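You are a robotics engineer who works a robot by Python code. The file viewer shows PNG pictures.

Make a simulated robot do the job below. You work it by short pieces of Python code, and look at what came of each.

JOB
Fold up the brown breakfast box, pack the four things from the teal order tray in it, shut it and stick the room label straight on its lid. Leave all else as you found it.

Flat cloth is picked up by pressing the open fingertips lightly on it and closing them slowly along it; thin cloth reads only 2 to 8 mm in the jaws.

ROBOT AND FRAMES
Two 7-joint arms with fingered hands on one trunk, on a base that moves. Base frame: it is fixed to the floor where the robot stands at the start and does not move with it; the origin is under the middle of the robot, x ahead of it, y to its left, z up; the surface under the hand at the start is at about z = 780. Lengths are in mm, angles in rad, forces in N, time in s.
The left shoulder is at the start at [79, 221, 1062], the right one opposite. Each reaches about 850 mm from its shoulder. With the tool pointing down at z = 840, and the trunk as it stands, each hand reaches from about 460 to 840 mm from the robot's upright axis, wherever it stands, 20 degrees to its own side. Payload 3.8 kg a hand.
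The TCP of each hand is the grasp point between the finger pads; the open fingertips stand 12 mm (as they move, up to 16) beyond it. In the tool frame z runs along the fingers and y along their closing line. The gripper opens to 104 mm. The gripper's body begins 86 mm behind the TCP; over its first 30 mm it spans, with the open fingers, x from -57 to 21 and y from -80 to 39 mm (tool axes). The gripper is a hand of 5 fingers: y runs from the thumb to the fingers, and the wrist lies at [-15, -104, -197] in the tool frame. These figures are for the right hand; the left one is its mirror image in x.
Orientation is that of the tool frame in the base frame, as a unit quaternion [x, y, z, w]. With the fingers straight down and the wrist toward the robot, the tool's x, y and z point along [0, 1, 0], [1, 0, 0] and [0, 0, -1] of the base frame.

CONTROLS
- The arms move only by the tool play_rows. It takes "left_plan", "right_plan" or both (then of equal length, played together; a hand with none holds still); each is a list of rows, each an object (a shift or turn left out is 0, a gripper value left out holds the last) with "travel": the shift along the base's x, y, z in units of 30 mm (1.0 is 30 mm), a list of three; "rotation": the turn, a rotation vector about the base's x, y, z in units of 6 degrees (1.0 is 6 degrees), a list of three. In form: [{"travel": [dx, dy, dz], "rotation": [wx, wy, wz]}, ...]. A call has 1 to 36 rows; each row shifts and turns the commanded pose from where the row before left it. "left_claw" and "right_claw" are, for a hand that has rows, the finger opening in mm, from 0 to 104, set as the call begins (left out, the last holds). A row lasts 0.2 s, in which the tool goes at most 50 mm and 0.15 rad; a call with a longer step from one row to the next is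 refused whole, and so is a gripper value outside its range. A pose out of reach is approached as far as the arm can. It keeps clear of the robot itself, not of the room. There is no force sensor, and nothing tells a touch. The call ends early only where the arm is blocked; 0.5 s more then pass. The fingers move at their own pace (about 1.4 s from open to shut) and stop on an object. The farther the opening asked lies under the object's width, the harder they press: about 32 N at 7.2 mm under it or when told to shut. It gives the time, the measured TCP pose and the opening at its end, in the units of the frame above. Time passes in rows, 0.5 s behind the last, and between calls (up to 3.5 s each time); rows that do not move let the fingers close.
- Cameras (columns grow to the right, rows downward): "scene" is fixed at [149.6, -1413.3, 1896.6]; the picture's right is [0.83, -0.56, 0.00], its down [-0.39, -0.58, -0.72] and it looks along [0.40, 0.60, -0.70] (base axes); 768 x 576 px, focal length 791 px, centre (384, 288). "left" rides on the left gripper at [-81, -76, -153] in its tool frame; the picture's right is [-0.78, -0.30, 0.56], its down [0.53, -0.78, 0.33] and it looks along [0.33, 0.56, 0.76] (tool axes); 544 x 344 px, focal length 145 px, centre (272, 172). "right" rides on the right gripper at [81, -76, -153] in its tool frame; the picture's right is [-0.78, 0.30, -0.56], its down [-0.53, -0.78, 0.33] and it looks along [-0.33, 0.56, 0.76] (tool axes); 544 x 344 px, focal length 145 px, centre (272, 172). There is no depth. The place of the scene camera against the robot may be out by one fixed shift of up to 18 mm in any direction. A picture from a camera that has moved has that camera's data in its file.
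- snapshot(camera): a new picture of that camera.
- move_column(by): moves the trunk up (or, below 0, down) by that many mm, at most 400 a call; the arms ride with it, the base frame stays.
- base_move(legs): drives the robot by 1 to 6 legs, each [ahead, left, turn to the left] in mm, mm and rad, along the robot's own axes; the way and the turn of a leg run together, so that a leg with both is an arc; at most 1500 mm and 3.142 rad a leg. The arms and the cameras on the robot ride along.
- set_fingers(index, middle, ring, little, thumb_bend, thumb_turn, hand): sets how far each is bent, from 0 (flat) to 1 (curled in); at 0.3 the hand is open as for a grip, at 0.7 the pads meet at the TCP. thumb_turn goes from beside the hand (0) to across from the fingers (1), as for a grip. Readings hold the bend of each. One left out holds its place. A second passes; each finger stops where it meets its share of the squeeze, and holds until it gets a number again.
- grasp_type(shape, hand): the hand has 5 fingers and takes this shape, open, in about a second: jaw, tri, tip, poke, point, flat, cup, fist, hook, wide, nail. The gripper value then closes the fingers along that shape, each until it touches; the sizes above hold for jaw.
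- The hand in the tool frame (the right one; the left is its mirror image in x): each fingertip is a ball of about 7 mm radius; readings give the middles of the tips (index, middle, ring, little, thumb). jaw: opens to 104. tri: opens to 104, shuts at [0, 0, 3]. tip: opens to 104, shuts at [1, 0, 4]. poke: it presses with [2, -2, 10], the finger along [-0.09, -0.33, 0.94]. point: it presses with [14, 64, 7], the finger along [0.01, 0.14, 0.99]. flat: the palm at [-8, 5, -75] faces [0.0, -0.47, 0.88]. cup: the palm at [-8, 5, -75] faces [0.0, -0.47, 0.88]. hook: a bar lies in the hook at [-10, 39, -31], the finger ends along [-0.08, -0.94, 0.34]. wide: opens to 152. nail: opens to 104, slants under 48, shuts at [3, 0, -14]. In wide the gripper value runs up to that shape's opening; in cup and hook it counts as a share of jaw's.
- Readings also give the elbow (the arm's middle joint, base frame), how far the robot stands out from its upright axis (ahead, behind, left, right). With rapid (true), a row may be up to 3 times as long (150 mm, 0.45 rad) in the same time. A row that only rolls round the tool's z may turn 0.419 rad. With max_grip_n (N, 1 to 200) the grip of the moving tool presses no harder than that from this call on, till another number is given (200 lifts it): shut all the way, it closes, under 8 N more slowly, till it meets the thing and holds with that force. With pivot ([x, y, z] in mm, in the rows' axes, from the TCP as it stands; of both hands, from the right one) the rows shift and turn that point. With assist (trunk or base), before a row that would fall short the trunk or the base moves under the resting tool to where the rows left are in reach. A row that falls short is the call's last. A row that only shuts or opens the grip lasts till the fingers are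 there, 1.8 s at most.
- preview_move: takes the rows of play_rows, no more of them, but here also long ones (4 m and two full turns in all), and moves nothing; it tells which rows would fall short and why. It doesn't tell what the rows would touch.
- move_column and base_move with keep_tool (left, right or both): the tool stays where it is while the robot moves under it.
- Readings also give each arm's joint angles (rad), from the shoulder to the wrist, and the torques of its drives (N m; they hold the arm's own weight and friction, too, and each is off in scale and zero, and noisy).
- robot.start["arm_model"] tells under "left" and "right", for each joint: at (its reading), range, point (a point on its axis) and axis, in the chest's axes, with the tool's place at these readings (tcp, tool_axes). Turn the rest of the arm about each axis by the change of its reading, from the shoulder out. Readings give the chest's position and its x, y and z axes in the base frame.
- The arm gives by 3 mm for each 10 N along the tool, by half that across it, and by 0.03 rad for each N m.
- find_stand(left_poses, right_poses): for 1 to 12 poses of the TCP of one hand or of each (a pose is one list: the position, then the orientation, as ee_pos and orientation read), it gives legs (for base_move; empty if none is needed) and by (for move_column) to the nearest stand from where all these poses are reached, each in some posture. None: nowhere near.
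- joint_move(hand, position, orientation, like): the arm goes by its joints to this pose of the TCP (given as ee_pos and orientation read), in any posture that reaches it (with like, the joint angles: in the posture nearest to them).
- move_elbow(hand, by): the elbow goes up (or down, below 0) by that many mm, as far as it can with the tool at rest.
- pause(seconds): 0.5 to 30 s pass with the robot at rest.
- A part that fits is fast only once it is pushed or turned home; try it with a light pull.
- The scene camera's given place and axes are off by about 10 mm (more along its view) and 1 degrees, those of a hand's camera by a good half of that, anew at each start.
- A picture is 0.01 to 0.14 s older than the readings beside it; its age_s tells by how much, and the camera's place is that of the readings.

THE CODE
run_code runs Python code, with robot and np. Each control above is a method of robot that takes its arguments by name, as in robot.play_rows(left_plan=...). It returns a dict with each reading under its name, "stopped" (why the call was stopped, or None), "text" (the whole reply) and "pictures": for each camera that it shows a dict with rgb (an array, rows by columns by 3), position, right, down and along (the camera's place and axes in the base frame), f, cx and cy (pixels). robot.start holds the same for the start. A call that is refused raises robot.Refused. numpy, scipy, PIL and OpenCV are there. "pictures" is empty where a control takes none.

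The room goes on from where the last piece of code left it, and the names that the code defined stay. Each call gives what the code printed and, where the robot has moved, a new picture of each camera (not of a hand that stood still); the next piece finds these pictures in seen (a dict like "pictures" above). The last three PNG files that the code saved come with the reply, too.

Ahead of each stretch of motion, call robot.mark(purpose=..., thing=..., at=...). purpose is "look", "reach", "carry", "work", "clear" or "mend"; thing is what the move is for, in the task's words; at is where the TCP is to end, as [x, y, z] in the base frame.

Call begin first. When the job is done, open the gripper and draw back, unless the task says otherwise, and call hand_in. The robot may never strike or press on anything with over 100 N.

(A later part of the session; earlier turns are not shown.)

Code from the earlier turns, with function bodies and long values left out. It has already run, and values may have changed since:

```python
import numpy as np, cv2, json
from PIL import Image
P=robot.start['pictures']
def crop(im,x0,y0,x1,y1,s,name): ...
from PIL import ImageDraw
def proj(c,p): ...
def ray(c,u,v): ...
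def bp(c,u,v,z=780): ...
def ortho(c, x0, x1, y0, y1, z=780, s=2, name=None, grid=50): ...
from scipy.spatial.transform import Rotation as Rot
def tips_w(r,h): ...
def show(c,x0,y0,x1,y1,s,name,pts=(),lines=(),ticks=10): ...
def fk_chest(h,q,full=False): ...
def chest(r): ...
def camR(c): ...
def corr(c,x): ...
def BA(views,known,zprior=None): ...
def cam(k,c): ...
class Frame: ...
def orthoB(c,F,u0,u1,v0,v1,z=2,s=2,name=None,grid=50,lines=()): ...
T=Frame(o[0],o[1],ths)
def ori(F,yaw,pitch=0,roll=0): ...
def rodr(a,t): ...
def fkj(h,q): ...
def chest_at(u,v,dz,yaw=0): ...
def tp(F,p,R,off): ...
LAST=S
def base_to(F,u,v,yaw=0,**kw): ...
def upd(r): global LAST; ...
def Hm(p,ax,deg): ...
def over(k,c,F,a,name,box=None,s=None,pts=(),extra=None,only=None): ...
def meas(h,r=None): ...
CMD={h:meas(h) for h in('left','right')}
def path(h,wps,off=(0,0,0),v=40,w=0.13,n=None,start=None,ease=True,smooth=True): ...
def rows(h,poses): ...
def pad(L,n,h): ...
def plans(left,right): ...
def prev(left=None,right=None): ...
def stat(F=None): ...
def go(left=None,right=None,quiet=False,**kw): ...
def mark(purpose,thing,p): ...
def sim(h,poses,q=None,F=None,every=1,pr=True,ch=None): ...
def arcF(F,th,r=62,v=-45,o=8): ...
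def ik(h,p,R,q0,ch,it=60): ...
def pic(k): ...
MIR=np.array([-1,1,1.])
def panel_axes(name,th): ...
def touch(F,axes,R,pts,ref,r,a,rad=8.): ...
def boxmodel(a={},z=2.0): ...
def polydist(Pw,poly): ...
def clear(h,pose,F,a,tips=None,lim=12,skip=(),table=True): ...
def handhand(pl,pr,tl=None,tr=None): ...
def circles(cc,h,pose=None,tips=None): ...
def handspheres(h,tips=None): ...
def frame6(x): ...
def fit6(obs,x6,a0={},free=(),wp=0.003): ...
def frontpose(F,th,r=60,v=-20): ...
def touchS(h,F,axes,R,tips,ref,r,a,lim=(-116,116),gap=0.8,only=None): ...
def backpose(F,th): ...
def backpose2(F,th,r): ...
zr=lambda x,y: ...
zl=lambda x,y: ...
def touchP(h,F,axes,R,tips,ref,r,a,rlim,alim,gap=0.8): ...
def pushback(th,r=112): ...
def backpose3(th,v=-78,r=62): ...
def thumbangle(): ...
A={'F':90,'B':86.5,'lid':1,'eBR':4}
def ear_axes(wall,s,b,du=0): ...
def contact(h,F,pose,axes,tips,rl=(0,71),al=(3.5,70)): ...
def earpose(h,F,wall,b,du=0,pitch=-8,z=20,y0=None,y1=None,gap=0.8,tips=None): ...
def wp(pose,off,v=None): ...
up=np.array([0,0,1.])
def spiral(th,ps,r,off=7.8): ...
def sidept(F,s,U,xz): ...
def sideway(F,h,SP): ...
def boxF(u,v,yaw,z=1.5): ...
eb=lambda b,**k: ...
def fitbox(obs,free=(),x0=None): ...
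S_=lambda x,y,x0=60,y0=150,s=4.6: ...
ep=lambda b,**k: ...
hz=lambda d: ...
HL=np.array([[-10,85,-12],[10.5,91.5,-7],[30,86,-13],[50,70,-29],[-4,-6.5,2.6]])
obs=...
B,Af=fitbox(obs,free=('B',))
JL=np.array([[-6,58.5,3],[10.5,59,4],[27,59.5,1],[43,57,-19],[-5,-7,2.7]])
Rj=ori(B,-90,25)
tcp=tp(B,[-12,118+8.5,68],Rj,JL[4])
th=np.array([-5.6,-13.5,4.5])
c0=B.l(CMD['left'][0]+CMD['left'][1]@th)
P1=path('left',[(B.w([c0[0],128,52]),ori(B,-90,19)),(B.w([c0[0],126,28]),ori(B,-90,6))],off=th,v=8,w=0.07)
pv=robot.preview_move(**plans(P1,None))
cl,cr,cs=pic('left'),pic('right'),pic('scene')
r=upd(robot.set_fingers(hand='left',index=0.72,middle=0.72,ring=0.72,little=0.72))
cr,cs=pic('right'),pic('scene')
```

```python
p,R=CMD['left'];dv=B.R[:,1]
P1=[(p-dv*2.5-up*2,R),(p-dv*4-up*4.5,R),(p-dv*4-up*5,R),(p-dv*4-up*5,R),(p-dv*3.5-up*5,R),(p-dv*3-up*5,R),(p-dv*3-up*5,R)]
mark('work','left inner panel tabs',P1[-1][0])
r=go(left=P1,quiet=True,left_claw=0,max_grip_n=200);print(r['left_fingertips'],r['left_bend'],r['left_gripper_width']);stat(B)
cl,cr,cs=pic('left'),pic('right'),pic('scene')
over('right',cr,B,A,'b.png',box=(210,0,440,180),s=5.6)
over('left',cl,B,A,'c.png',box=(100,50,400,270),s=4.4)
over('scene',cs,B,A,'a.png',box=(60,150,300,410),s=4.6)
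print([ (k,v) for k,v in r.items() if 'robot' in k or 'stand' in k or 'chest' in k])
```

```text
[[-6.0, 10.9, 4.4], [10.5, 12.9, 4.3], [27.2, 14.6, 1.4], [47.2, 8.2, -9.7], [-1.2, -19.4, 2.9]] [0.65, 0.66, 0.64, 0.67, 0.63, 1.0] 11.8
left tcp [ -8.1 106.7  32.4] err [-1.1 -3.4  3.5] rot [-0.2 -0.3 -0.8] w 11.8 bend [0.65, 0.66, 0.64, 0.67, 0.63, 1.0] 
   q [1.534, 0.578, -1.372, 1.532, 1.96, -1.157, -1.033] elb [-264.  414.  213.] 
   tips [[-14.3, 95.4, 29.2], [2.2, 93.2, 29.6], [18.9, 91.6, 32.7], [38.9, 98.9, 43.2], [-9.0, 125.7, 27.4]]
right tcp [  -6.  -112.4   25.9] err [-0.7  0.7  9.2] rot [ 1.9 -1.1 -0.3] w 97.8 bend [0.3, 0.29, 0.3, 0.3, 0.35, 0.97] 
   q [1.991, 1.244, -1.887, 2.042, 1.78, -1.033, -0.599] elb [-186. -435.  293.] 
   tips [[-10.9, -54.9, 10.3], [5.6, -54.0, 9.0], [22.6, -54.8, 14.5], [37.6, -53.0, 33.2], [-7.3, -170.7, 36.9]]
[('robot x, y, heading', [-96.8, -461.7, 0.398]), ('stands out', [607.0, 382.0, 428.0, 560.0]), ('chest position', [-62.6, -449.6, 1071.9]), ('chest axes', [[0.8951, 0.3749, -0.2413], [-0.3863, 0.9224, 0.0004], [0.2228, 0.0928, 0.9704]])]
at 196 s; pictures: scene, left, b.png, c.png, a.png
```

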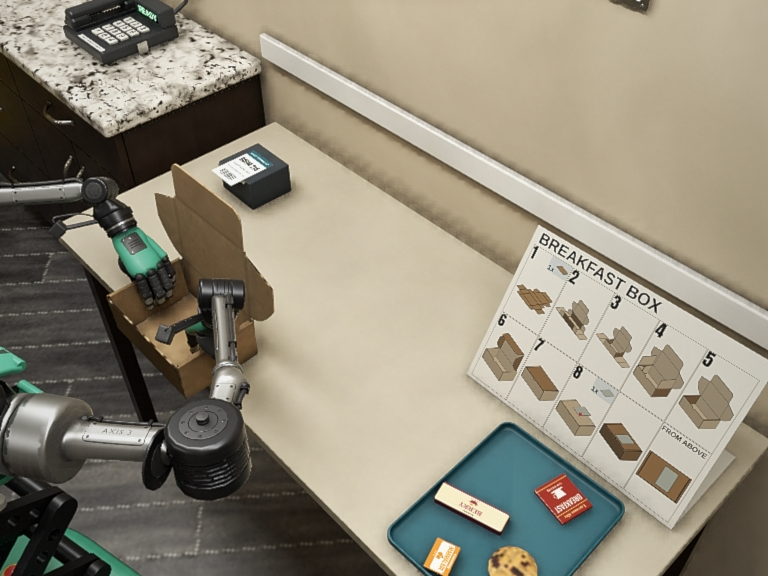

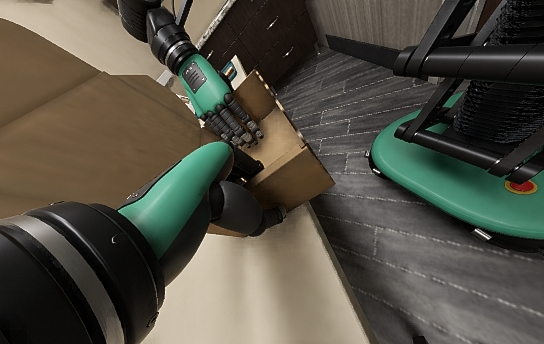

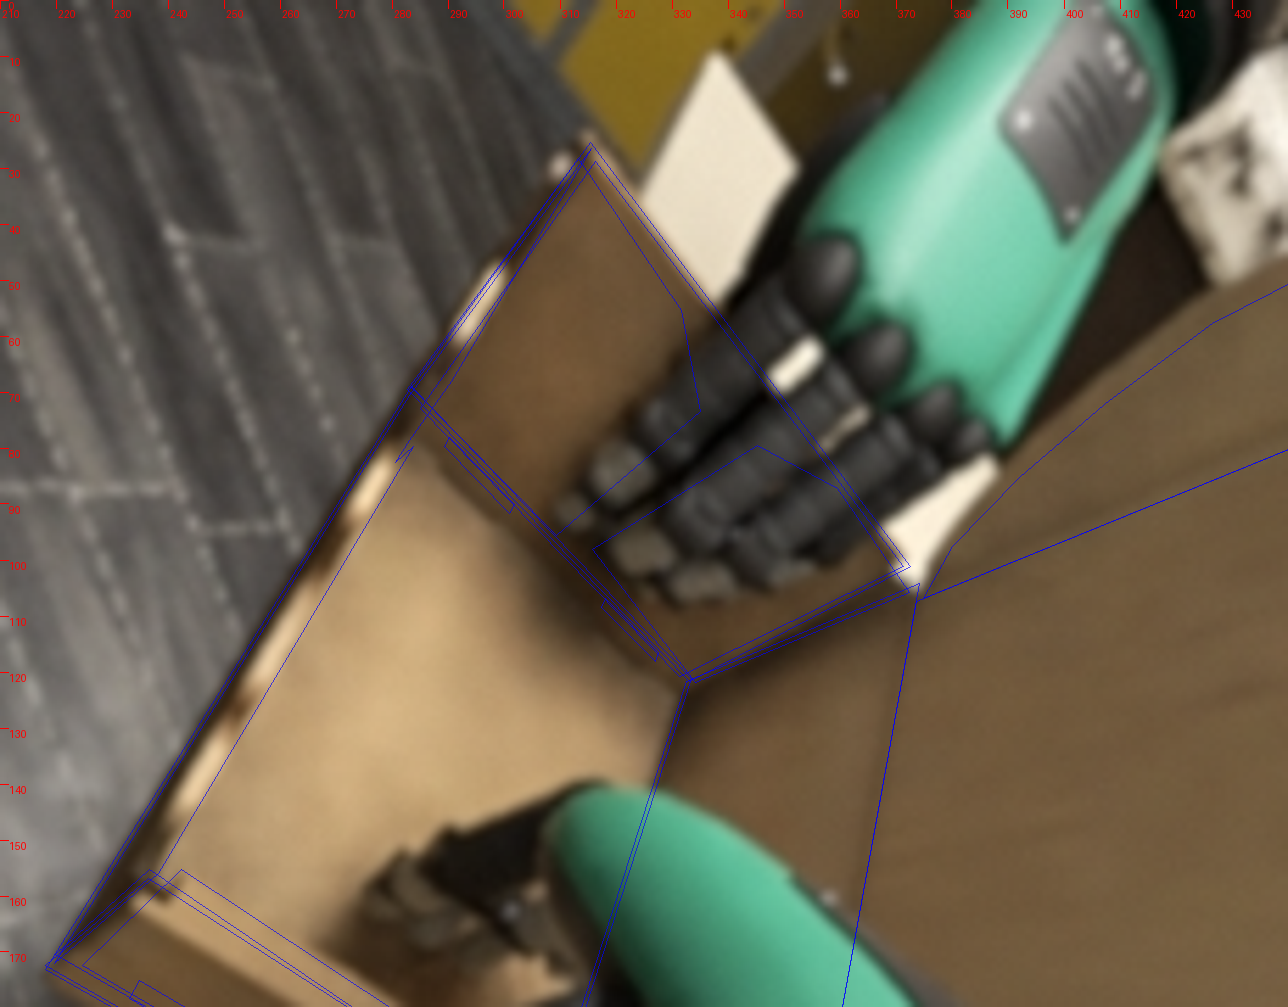

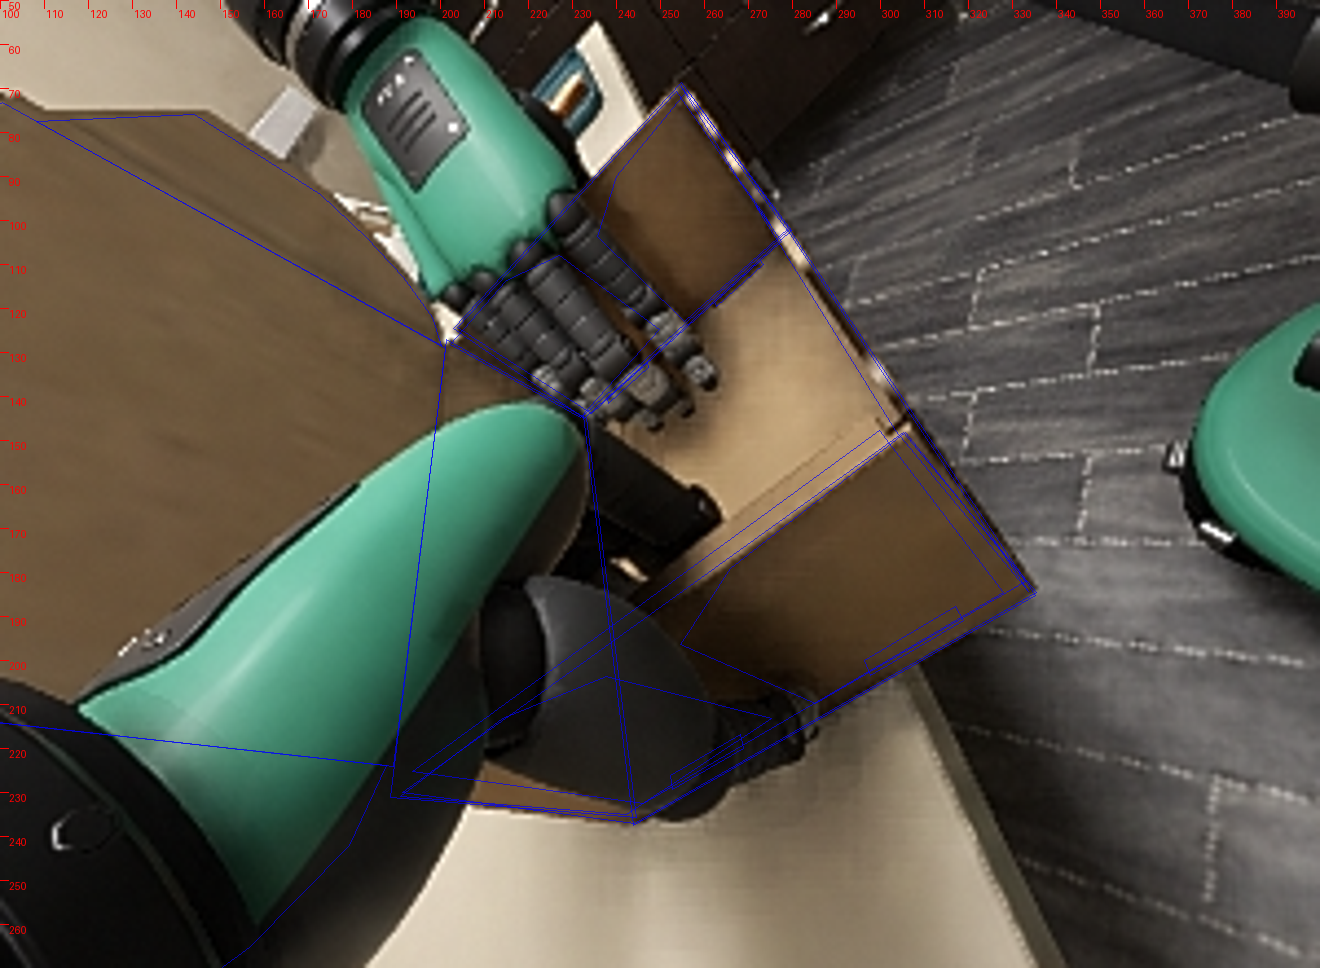

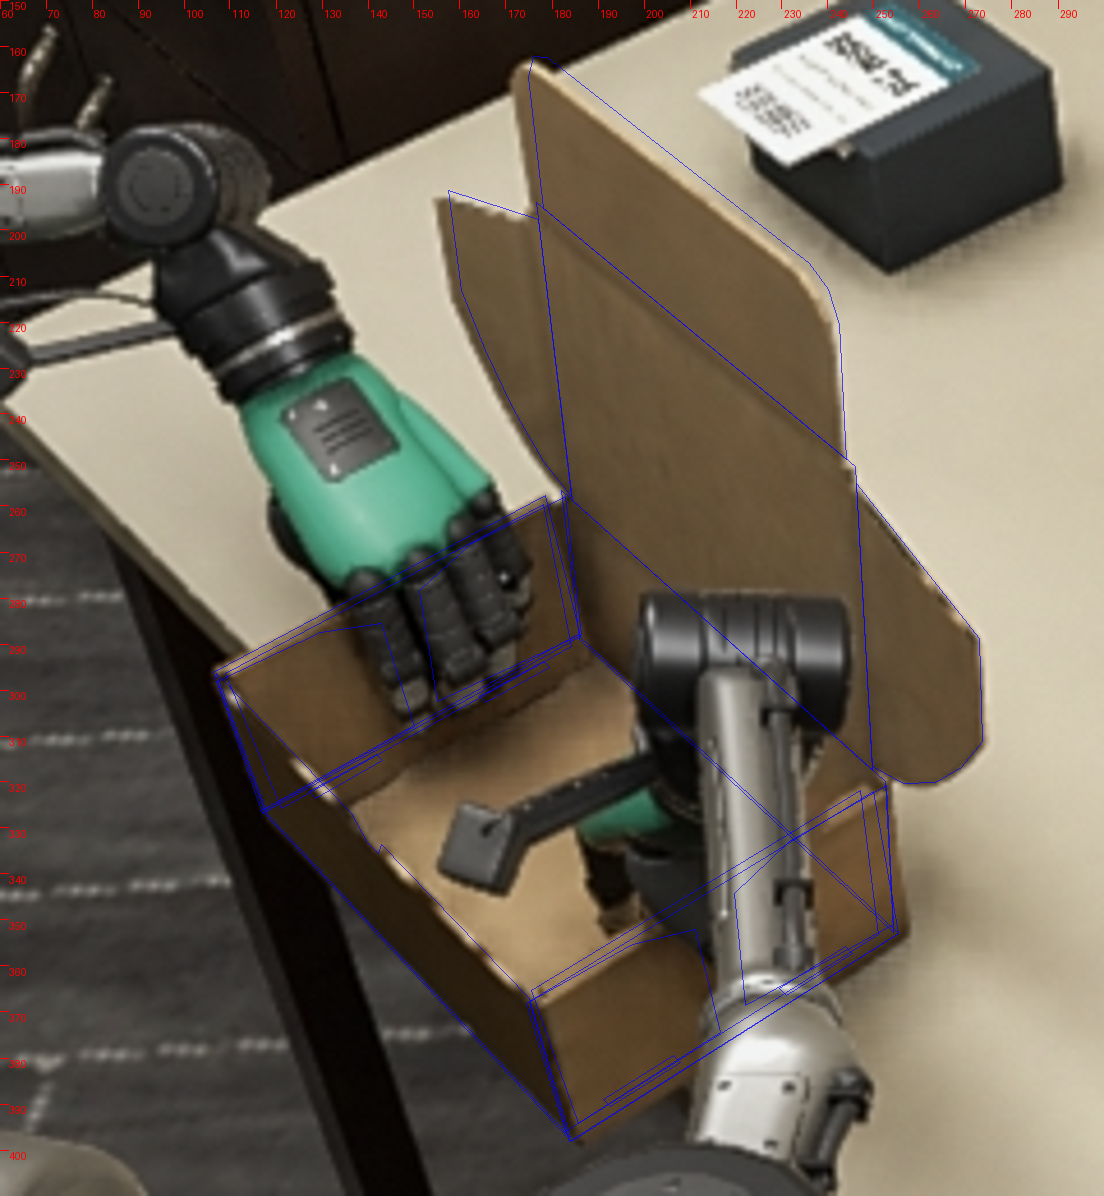

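```python
r=upd(robot.pause(seconds=0.5));print(r['left_fingertips'],r['left_bend'],r['left_gripper_width']);stat(B)
cl,cr,cs=pic('left'),pic('right'),pic('scene')
over('right',cr,B,A,'b.png',box=(210,0,440,180),s=5.6)
over('left',cl,B,A,'c.png',box=(100,50,400,270),s=4.4)
over('scene',cs,B,A,'a.png',box=(60,150,300,410),s=4.6)
```

```text
[[-7.9, 6.8, 4.3], [9.4, 7.9, 2.9], [26.9, 9.1, -0.6], [45.5, 8.0, -11.1], [-1.0, -10.7, 2.1]] [0.7, 0.7, 0.7, 0.69, 0.65, 1.0] 4.7
left tcp [ -6.9 108.9  31.6] err [ 0.1 -1.1  2.7] rot [ 0.  -0.2 -0.5] w 4.7 bend [0.7, 0.7, 0.7, 0.69, 0.65, 1.0] 
   q [1.532, 0.581, -1.372, 1.527, 1.958, -1.161, -1.033] elb [-264.  414.  213.] 
   tips [[-14.8, 101.8, 28.0], [2.4, 100.7, 29.6], [19.9, 99.7, 33.2], [38.5, 101.7, 43.6], [-7.8, 119.3, 28.4]]
right tcp [  -5.6 -112.2   26.5] err [-0.3  0.9  9.8] rot [ 1.9 -1.1 -0.3] w 97.8 bend [0.3, 0.3, 0.3, 0.3, 0.35, 0.97] 
   q [1.991, 1.246, -1.885, 2.042, 1.78, -1.033, -0.6] elb [-186. -435.  293.] 
   tips [[-10.5, -54.8, 10.9], [6.1, -55.5, 9.1], [23.1, -54.6, 15.1], [38.1, -52.8, 33.8], [-6.9, -170.6, 37.5]]
at 199 s; pictures: scene, left, b.png, c.png, a.png
```

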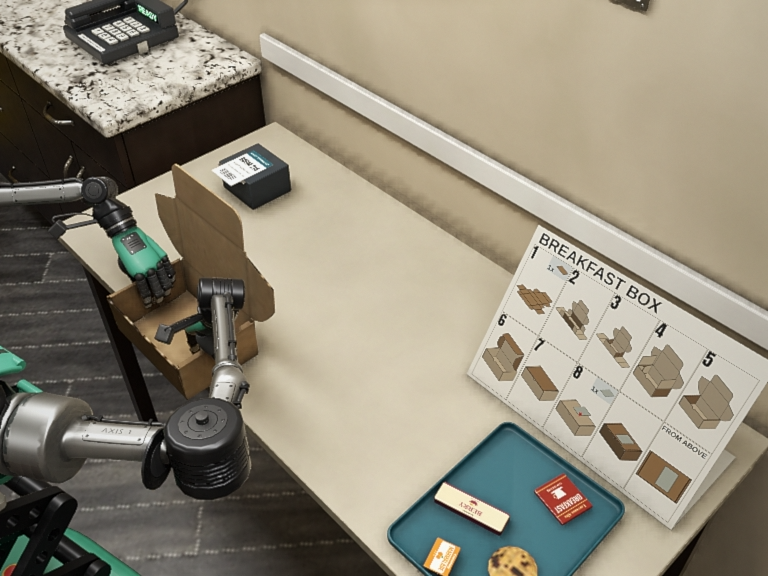

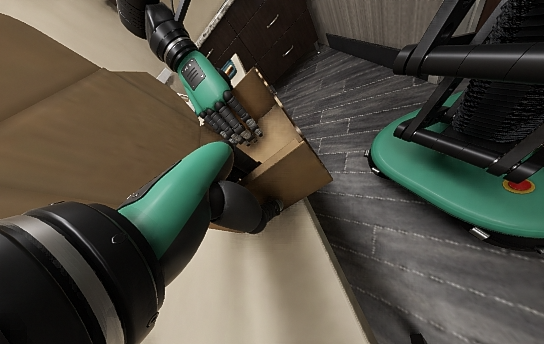

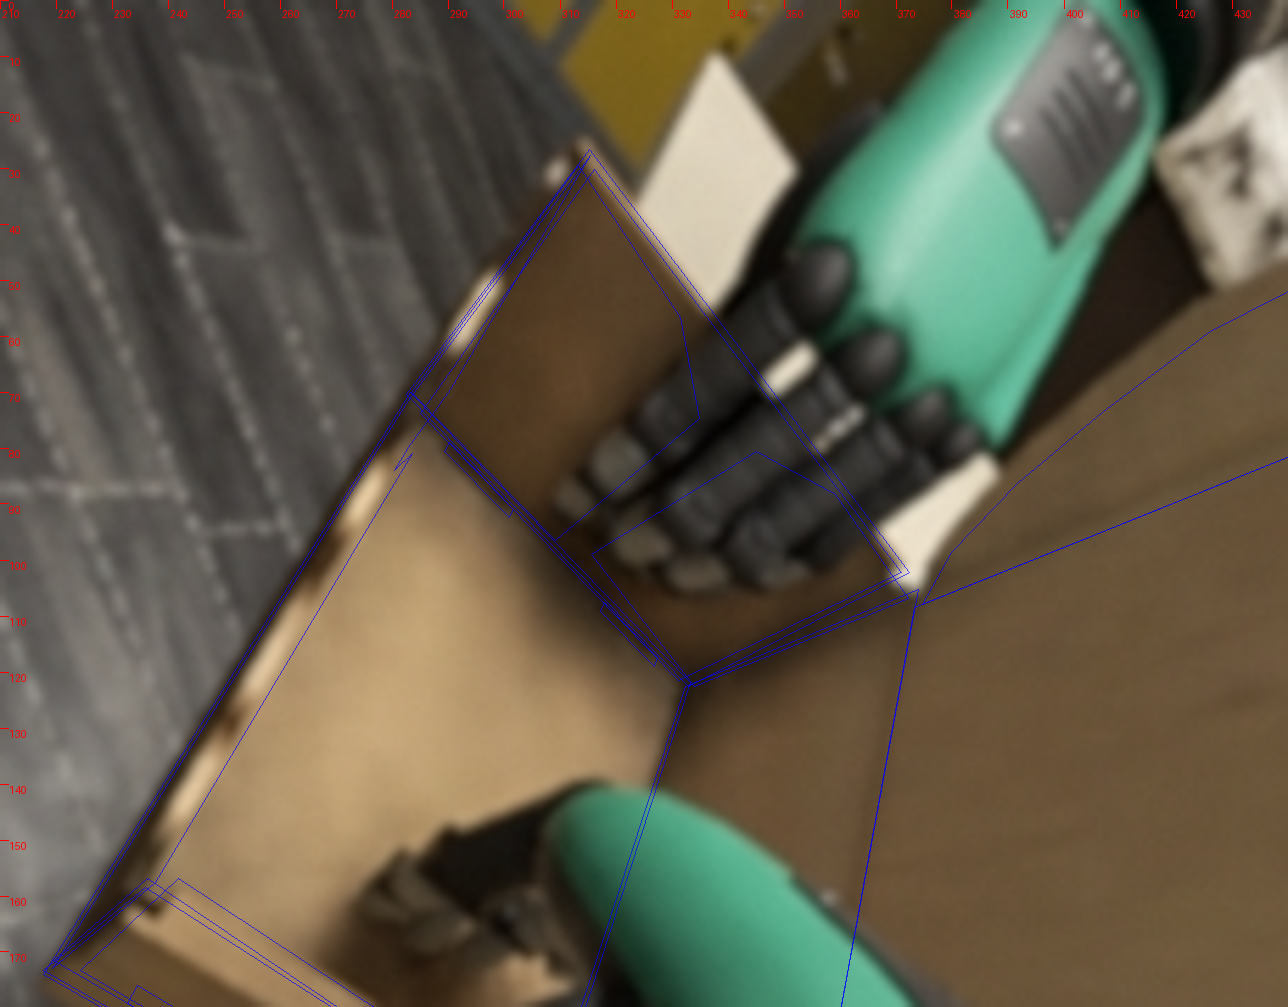

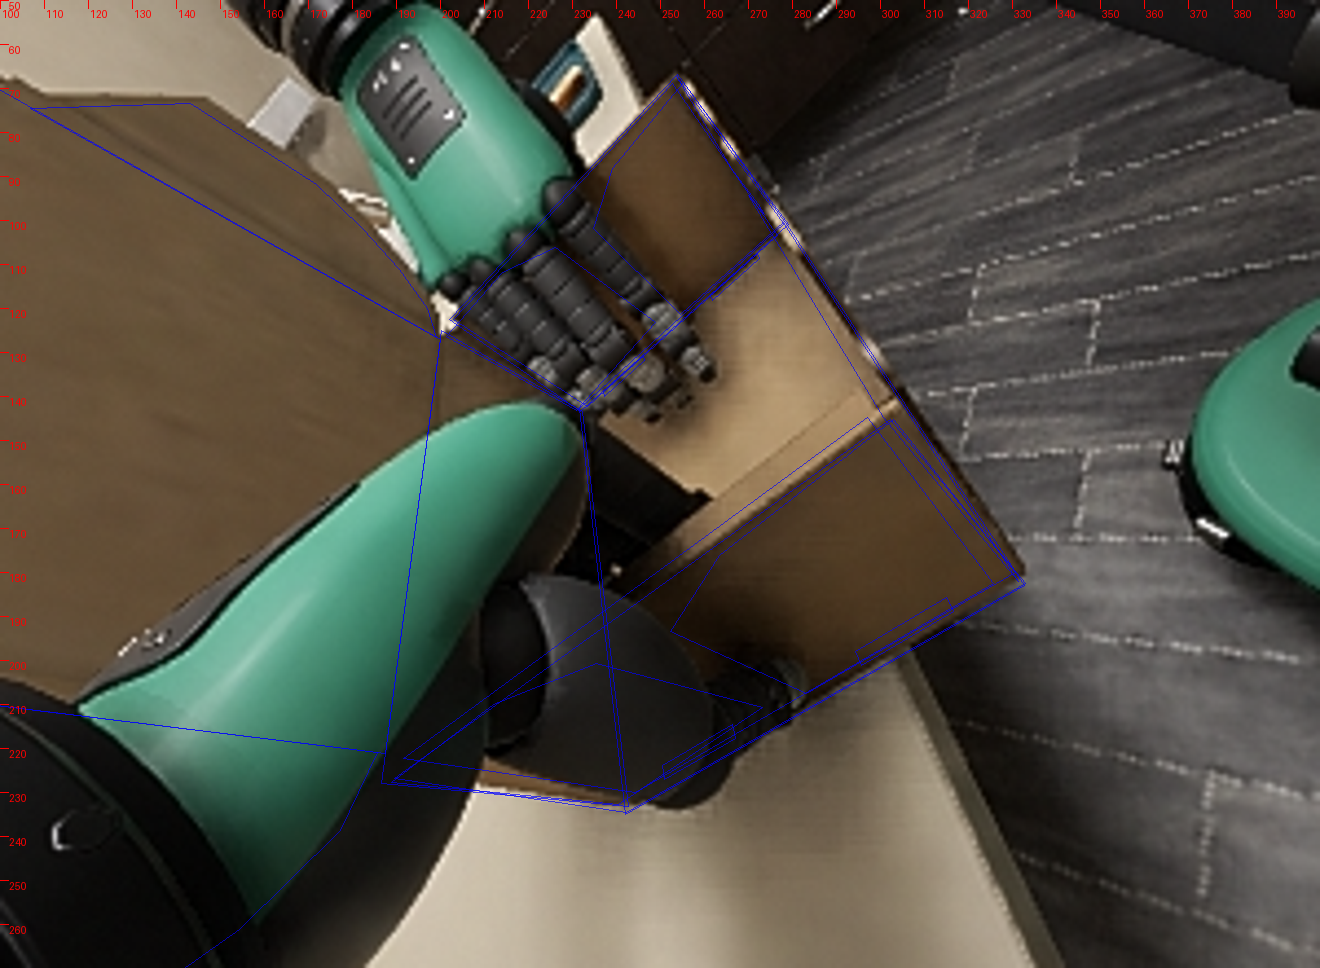

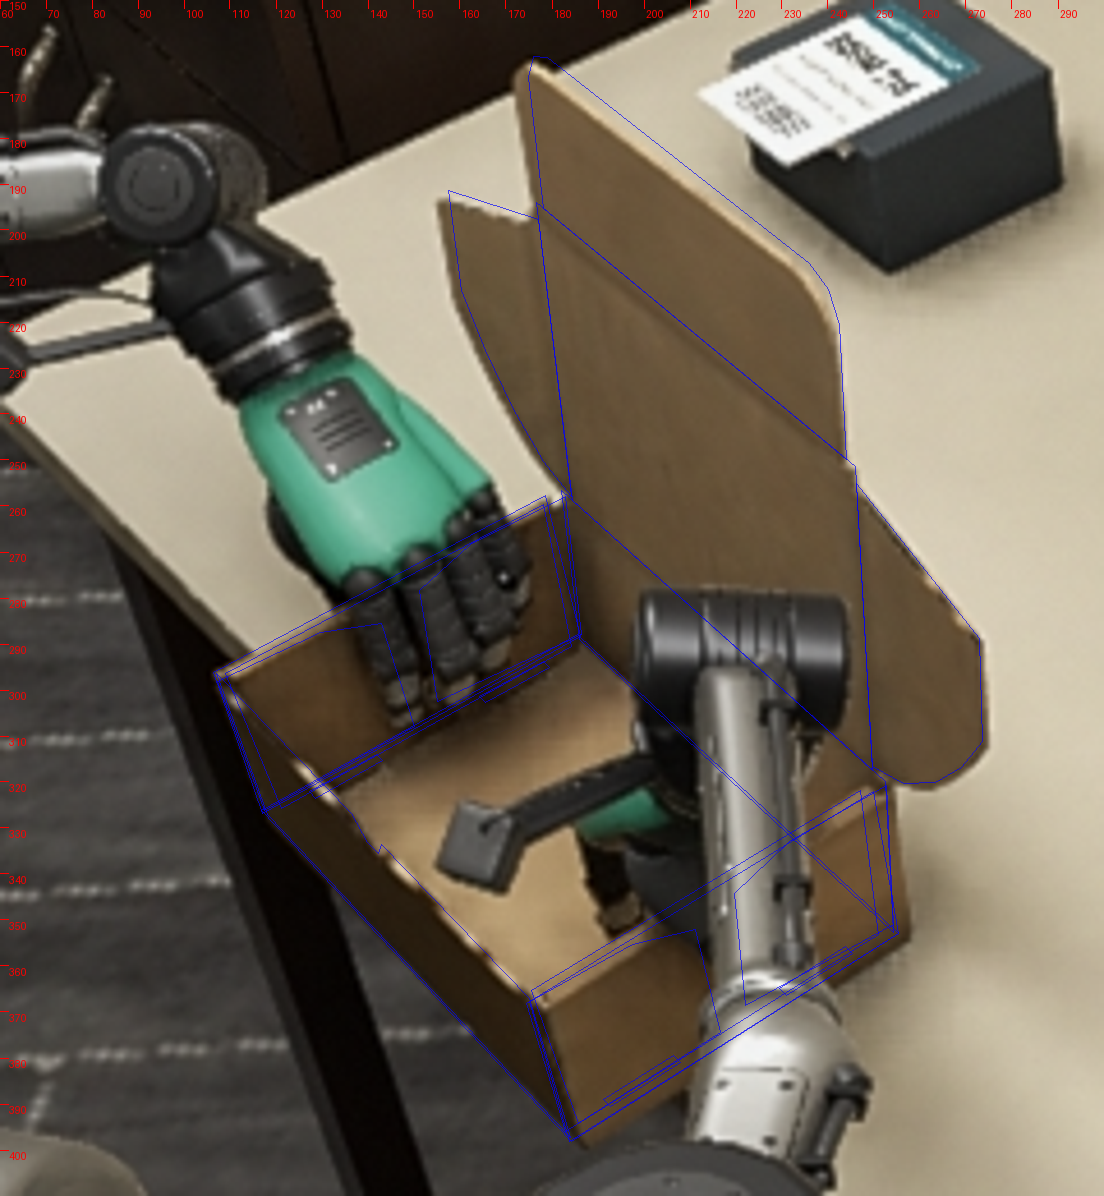

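```python
c_=cam('scene',cs)
show(c_,380,410,640,576,5.2,'a.png')
def orthoT(c,u0,u1,v0,v1,z,s,name,F=None):
    F=F or T
    vv,uu=np.meshgrid(np.arange(v1,v0,-1/s),np.arange(u1,u0,-1/s))
    Pw=F.o+np.stack([uu,vv,np.full_like(uu,z)],-1).reshape(-1,3)@F.R.T
    q=proj(c,Pw).reshape(uu.shape+(2,)).astype(np.float32)-0.5
    import cv2
    I=Image.fromarray(cv2.remap(np.asarray(c['rgb']).astype(np.uint8),q[...,0],q[...,1],cv2.INTER_CUBIC));d=ImageDraw.Draw(I,'RGBA')
    st=20 if s>2.5 else 50
    for v in range(int(np.ceil(v0/st)*st),int(v1),st): x=(v1-v)*s;d.line([(x,0),(x,I.size[1])],fill=(255,0,0,50));d.text((x+2,2),str(v),fill=(255,0,0,255))
    for u in range(int(np.ceil(u0/st)*st),int(u1),st): y=(u1-u)*s;d.line([(0,y),(I.size[0],y)],fill=(255,0,0,50));d.text((2,y+1),str(u),fill=(255,0,0,255))
    I.save(name)
orthoT(c_,-10,380,-830,-480,12,3,'b.png')
print(list(P.keys()),list(P1.keys()) if isinstance(P1,dict) else 'P1 overwritten')
```

```text
['scene', 'right', 'left'] P1 overwritten
at 199 s; pictures: a.png, b.png
```

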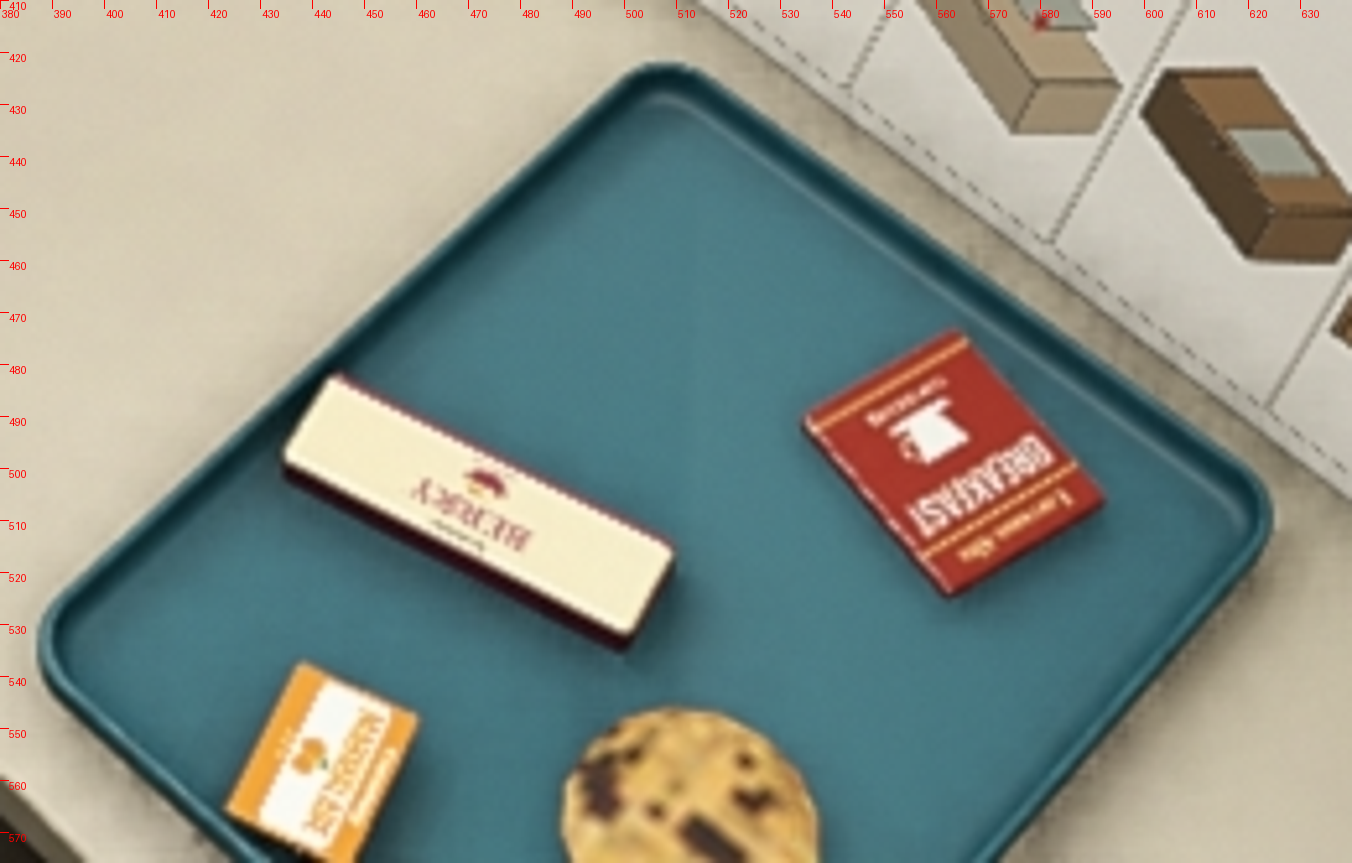

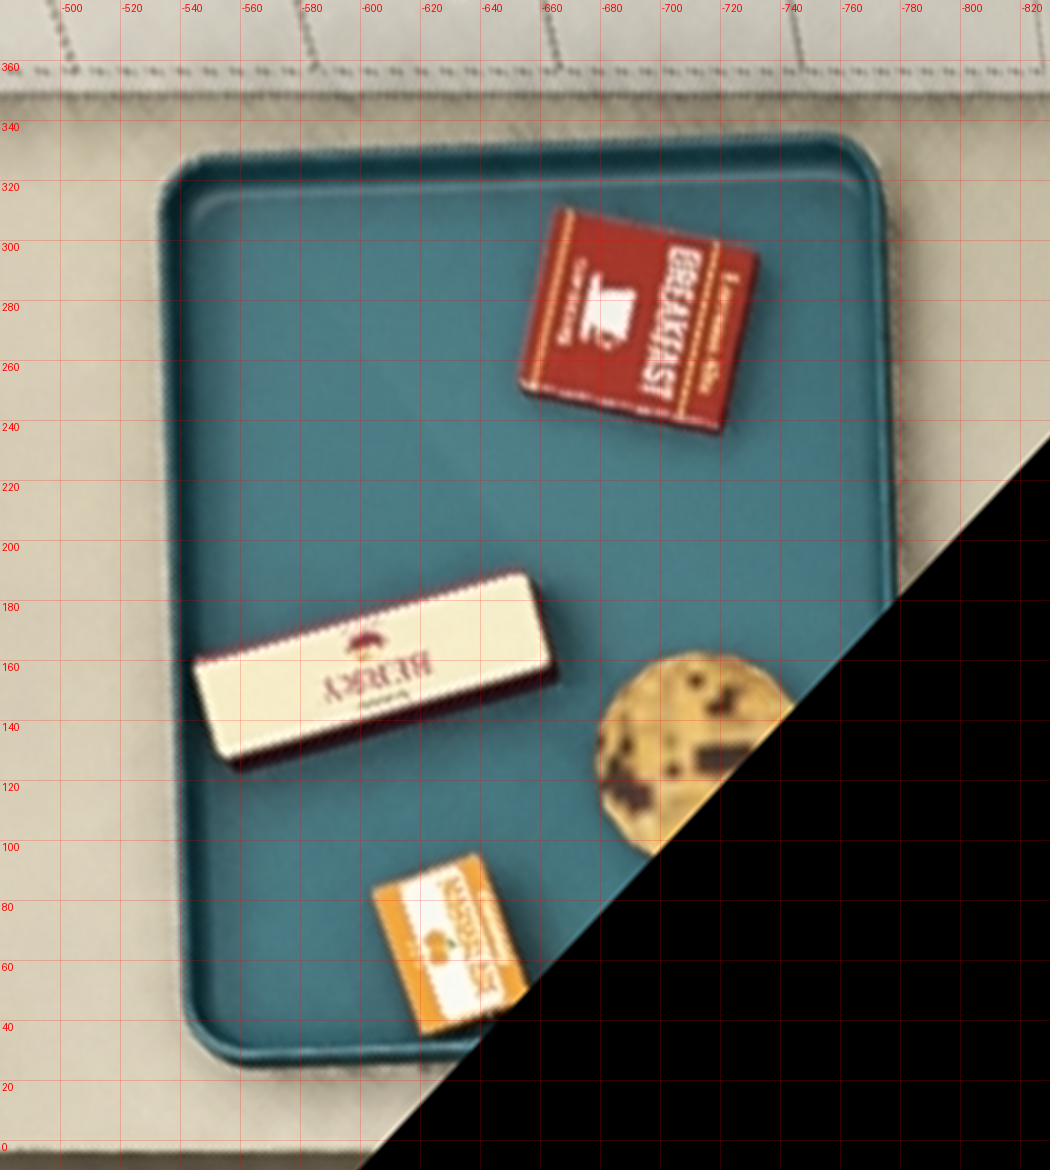

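```python
def rotV(F,phi): return Rot.from_rotvec(-np.radians(phi)*F.R[:,1]).as_matrix()   # lid closing rotation
def chain(h,keys,ch,q=None,n=6,name=''):
    q=np.array(LAST[h+'_joint angles'] if q is None else q);out=[]
    pe,Re,J,pts=fkj(h,q);cur=(ch[0]+ch[1]@pe,ch[1]@Re)
    for nm,k in keys:
        Pp=path(h,[k],start=cur);q,e=sim(h,Pp,q=q,ch=ch,pr=False);cur=k
        q,er,mg,pts=ik(h,k[0],k[1],q,ch,it=14)
        print(h[0],nm,'err %.1f max %.1f'%(er,e[:,0].max()),q.round(2),'mg %.2f j%d'%(mg.min(),mg.argmin()+1),'elb',T.l(pts[3]).round(),'wr',T.l(pts[5]).round())
    return q
Bf=boxF(115,-200,0)
cpt=np.array([-11,80,-28.])
def keysets(Bf):
    R_=[('bar',(T.w([158,-604,8]),ori(T,15,0))),('bar in',(Bf.w([5,58,10]),ori(Bf,88,0))),('marm',(T.w([65,-630,10]),ori(T,109,0))),('marm in',(Bf.w([-25,5,10]),ori(Bf,90,0))),
     ('tea',(T.w([273,-693,5]),ori(T,78,0,-15))),('cookie',(T.w([128,-713,8]),ori(T,45,0))),('cookie in',(Bf.w([-5,-45,12]),ori(Bf,60,0)))]
    out={}
    for h,s in(('right',-1),('left',1)):
        m=MIR if h=='left' else np.ones(3);K=[]
        R=ori(Bf,-s*-12,0,-s*90);K+=[('s1a',(tp(Bf,[88,s*181,175],R,cpt*m),R))]
        R=ori(Bf,-s*-18,0,-s*90);K+=[('s1b',(tp(Bf,[15,s*107,175],R,cpt*m),R))]
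        R=ori(Bf,-s*25,0,-s*90);K+=[('s2a',(Bf.w([65,s*140,190]),R)),('s2b',(Bf.w([62,s*100,190]),R))]
        R=rotV(Bf,45)@R;K+=[('s2c',(Bf.w([-15,s*100,135]),R))]
        out[h]=K
    R=ori(Bf,0,22);Ra=ori(Bf,0,50);c2=np.array([11,66,-38.])
    tuckL=[('tuckA',(tp(Bf,[92,0,310],R,c2),R)),('tuckB',(tp(Bf,[10,0,233],Ra,c2),Ra))]
    tk=[('tk1',(Bf.w([-50,-20,170]),ori(Bf,0,0))),('tk2',(Bf.w([-55,-20,135]),ori(Bf,0,45))),('tk3',(Bf.w([-50,-20,95]),ori(Bf,0,25)))]
    lab=[('label',(T.w([345,290,80]),ori(T,0,65))),('label on',(Bf.w([-45,0,110]),ori(Bf,0,55)))]
    return R_+out['right']+tk,tuckL+out['left']+lab
KR,KL=keysets(Bf);ch=chest_at(-400,-290,0,0)
chain('right',KR,ch);chain('left',KL,ch);
```

```text
r bar err 0.0 max 0.0 [ 1.78  1.34 -1.75  1.89  1.24 -0.76  0.42] mg 0.62 j4 elb [-227. -790.  273.] wr [  61. -646.  205.]
r bar in err 0.0 max 0.0 [ 1.62  0.17 -1.52  1.3   1.68 -0.95 -0.5 ] mg 0.57 j2 elb [ -34. -531.  227.] wr [ 131. -247.  209.]
r marm err 0.0 max 0.0 [ 1.41  1.25 -1.28  1.53  2.1  -1.53 -1.69] mg 0.47 j6 elb [-209. -780.  243.] wr [ 113. -724.  207.]
r marm in err 0.0 max 0.0 [ 1.52  0.37 -1.42  1.57  1.58 -1.02 -0.47] mg 0.77 j2 elb [ -49. -590.  205.] wr [ 105. -300.  209.]
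r tea err 0.0 max 0.0 [ 1.5   0.77 -1.09  0.61  1.9  -1.32 -1.75] mg 0.58 j4 elb [-100. -695.  223.] wr [ 215. -788.  199.]
r cookie err 0.0 max 0.0 [ 1.17  1.44 -1.07  1.54  1.98 -0.96 -0.88] mg 0.88 j5 elb [-261. -798.  254.] wr [  65. -798.  205.]
r cookie in err 0.0 max 0.0 [ 1.37  0.53 -1.27  1.8   1.12 -1.07  0.16] mg 0.71 j4 elb [ -77. -635.  175.] wr [  71. -343.  211.]
r s1a err 0.0 max 0.0 [ 0.41  0.74 -0.36  2.23  0.77 -0.39  1.62] mg 0.28 j4 elb [-258. -701.   66.] wr [ -13. -508.  173.]
r s1b err 0.0 max 0.0 [ 0.16  0.28 -0.48  2.45  0.15 -0.66  1.66] mg 0.06 j4 elb [-319. -579.   -4.] wr [ -98. -411.  173.]
r s2a err 0.0 max 0.0 [ 0.95  0.58 -0.53  1.45  2.19 -1.01  0.33] mg 0.67 j5 elb [-138. -660.  107.] wr [ 169. -563.  177.]
r s2b err 0.0 max 0.0 [ 0.95  0.51 -0.54  1.48  2.1  -0.96  0.38] mg 0.76 j5 elb [-132. -641.   98.] wr [ 166. -523.  177.]
r s2c err 0.0 max 0.0 [ 0.59  0.4  -0.3   1.7   2.05 -1.06 -0.47] mg 0.80 j2 elb [-202. -617.   35.] wr [ 103. -523.  118.]
r tk1 err 0.0 max 0.0 [ 1.65  0.19 -1.18  1.92  0.83 -1.96  1.42] mg 0.05 j6 elb [ -31. -539.  243.] wr [ -40. -235.  369.]
r tk2 err 2.8 max 2.7 [ 1.82  0.16 -1.83  2.21  0.11 -2.01  1.88] mg 0.00 j6 elb [ -28. -530.  276.] wr [-153. -235.  202.]
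r tk3 err 0.0 max 0.0 [ 1.75  0.24 -1.68  2.14  0.4  -1.84  1.8 ] mg 0.17 j6 elb [ -31. -553.  258.] wr [-113. -235.  231.]
l tuckA err 0.0 max 0.0 [ 1.92  0.77 -1.32  2.13  0.8  -1.55  1.28] mg 0.38 j4 elb [-93. 112. 313.] wr [ -11. -196.  395.]
l tuckB err 0.0 max 0.0 [ 1.63  0.86 -1.71  2.48 -0.24 -1.64  1.65] mg 0.04 j4 elb [-112.  132.  238.] wr [-107. -196.  206.]
l s1a err 0.0 max 104.5 [ 2.34  1.63 -2.41  2.05  0.62  0.37  2.31] mg 0.15 j3 elb [-307.  223.  264.] wr [-13. 108. 172.]
l s1b err 0.0 max 0.0 [ 2.23  1.74 -2.41  2.47  1.96  0.28  0.82] mg 0.04 j4 elb [-338.  222.  250.] wr [-98.  11. 172.]
l s2a err 0.0 max 0.0 [ 1.89  1.01 -2.03  1.15  0.31  1.28  2.78] mg 0.22 j7 elb [-143.  164.  282.] wr [169. 163. 176.]
l s2b err 0.0 max 0.0 [ 1.88  1.02 -1.98  1.27  0.3   1.16  2.77] mg 0.23 j7 elb [-144.  164.  281.] wr [166. 123. 176.]
l s2c err 0.0 max 0.0 [ 1.58  1.2  -1.74  1.51  0.27  1.2   1.87] mg 0.81 j6 elb [-193.  192.  246.] wr [103. 123. 118.]
l label err 0.0 max 0.0 [ 1.29  0.87 -1.31  0.43  0.83  0.74  0.7 ] mg 0.40 j4 elb [-136.  136.  184.] wr [122. 305.  69.]
l label on err 0.6 max 0.6 [ 0.58  0.83 -1.09  2.51  2.27  1.36 -1.82] mg 0.00 j4 elb [-237.  128.   81.] wr [-151. -185.  139.]
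at 199 s; pictures: none, as the robot has not moved
```

```python
Rp=ori(B,90,4)
PR=path('right',[(CMD['right'][0]+up*12,CMD['right'][1],10),(B.w([-7,-118.3,29]),Rp,10)],w=0.09)
PR=pad(PR,8,'right');print(len(PR))
mark('reach','right side wall of the box',PR[-1][0])
r=go(right=PR,quiet=True,right_claw=0,max_grip_n=20);print(r['right_fingertips'],r['right_gripper_width']);stat(B)
cl,cr,cs=pic('left'),pic('right'),pic('scene')
A.update(B=86.5)
Bt=boxF(*T.l(B.w([0,-4.5,0]))[:2],-0.4)
over('left',cl,Bt,A,'c.png',box=(100,50,400,270),s=4.4)
over('scene',cs,Bt,A,'a.png',box=(60,150,300,410),s=4.6)
```

```text
8
[[5.9, 55.0, 3.9], [-11.0, 30.3, 3.9], [-27.2, 29.3, 0.0], [-42.7, 57.5, -18.9], [0.1, -30.3, 2.2]] 62.0
left tcp [ -7.7 110.7  31.6] err [-0.7  0.6  2.7] rot [ 0.  -0.  -0.2] w 4.8 bend [0.69, 0.71, 0.71, 0.71, 0.65, 1.0] 
   q [1.532, 0.585, -1.372, 1.532, 1.957, -1.157, -1.026] elb [-265.  417.  211.] 
   tips [[-15.7, 103.5, 28.0], [2.2, 102.9, 30.3], [19.3, 104.0, 34.4], [37.1, 105.3, 44.2], [-9.2, 122.1, 28.4]]
right tcp [  -7.2 -118.7   30.3] err [-0.2 -0.4  1.3] rot [-0.2 -0.3 -0.2] w 62.0 bend [0.32, 0.52, 0.54, 0.3, 0.51, 1.0] 
   q [1.892, 1.417, -1.831, 2.032, 2.063, -0.899, -0.948] elb [-227. -465.  276.] 
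   tips [[-12.9, -63.5, 30.0], [3.9, -88.2, 28.5], [20.1, -89.5, 32.4], [35.6, -62.7, 53.1], [-7.3, -148.8, 26.1]]
at 201 s; pictures: scene, right, c.png, a.png
```

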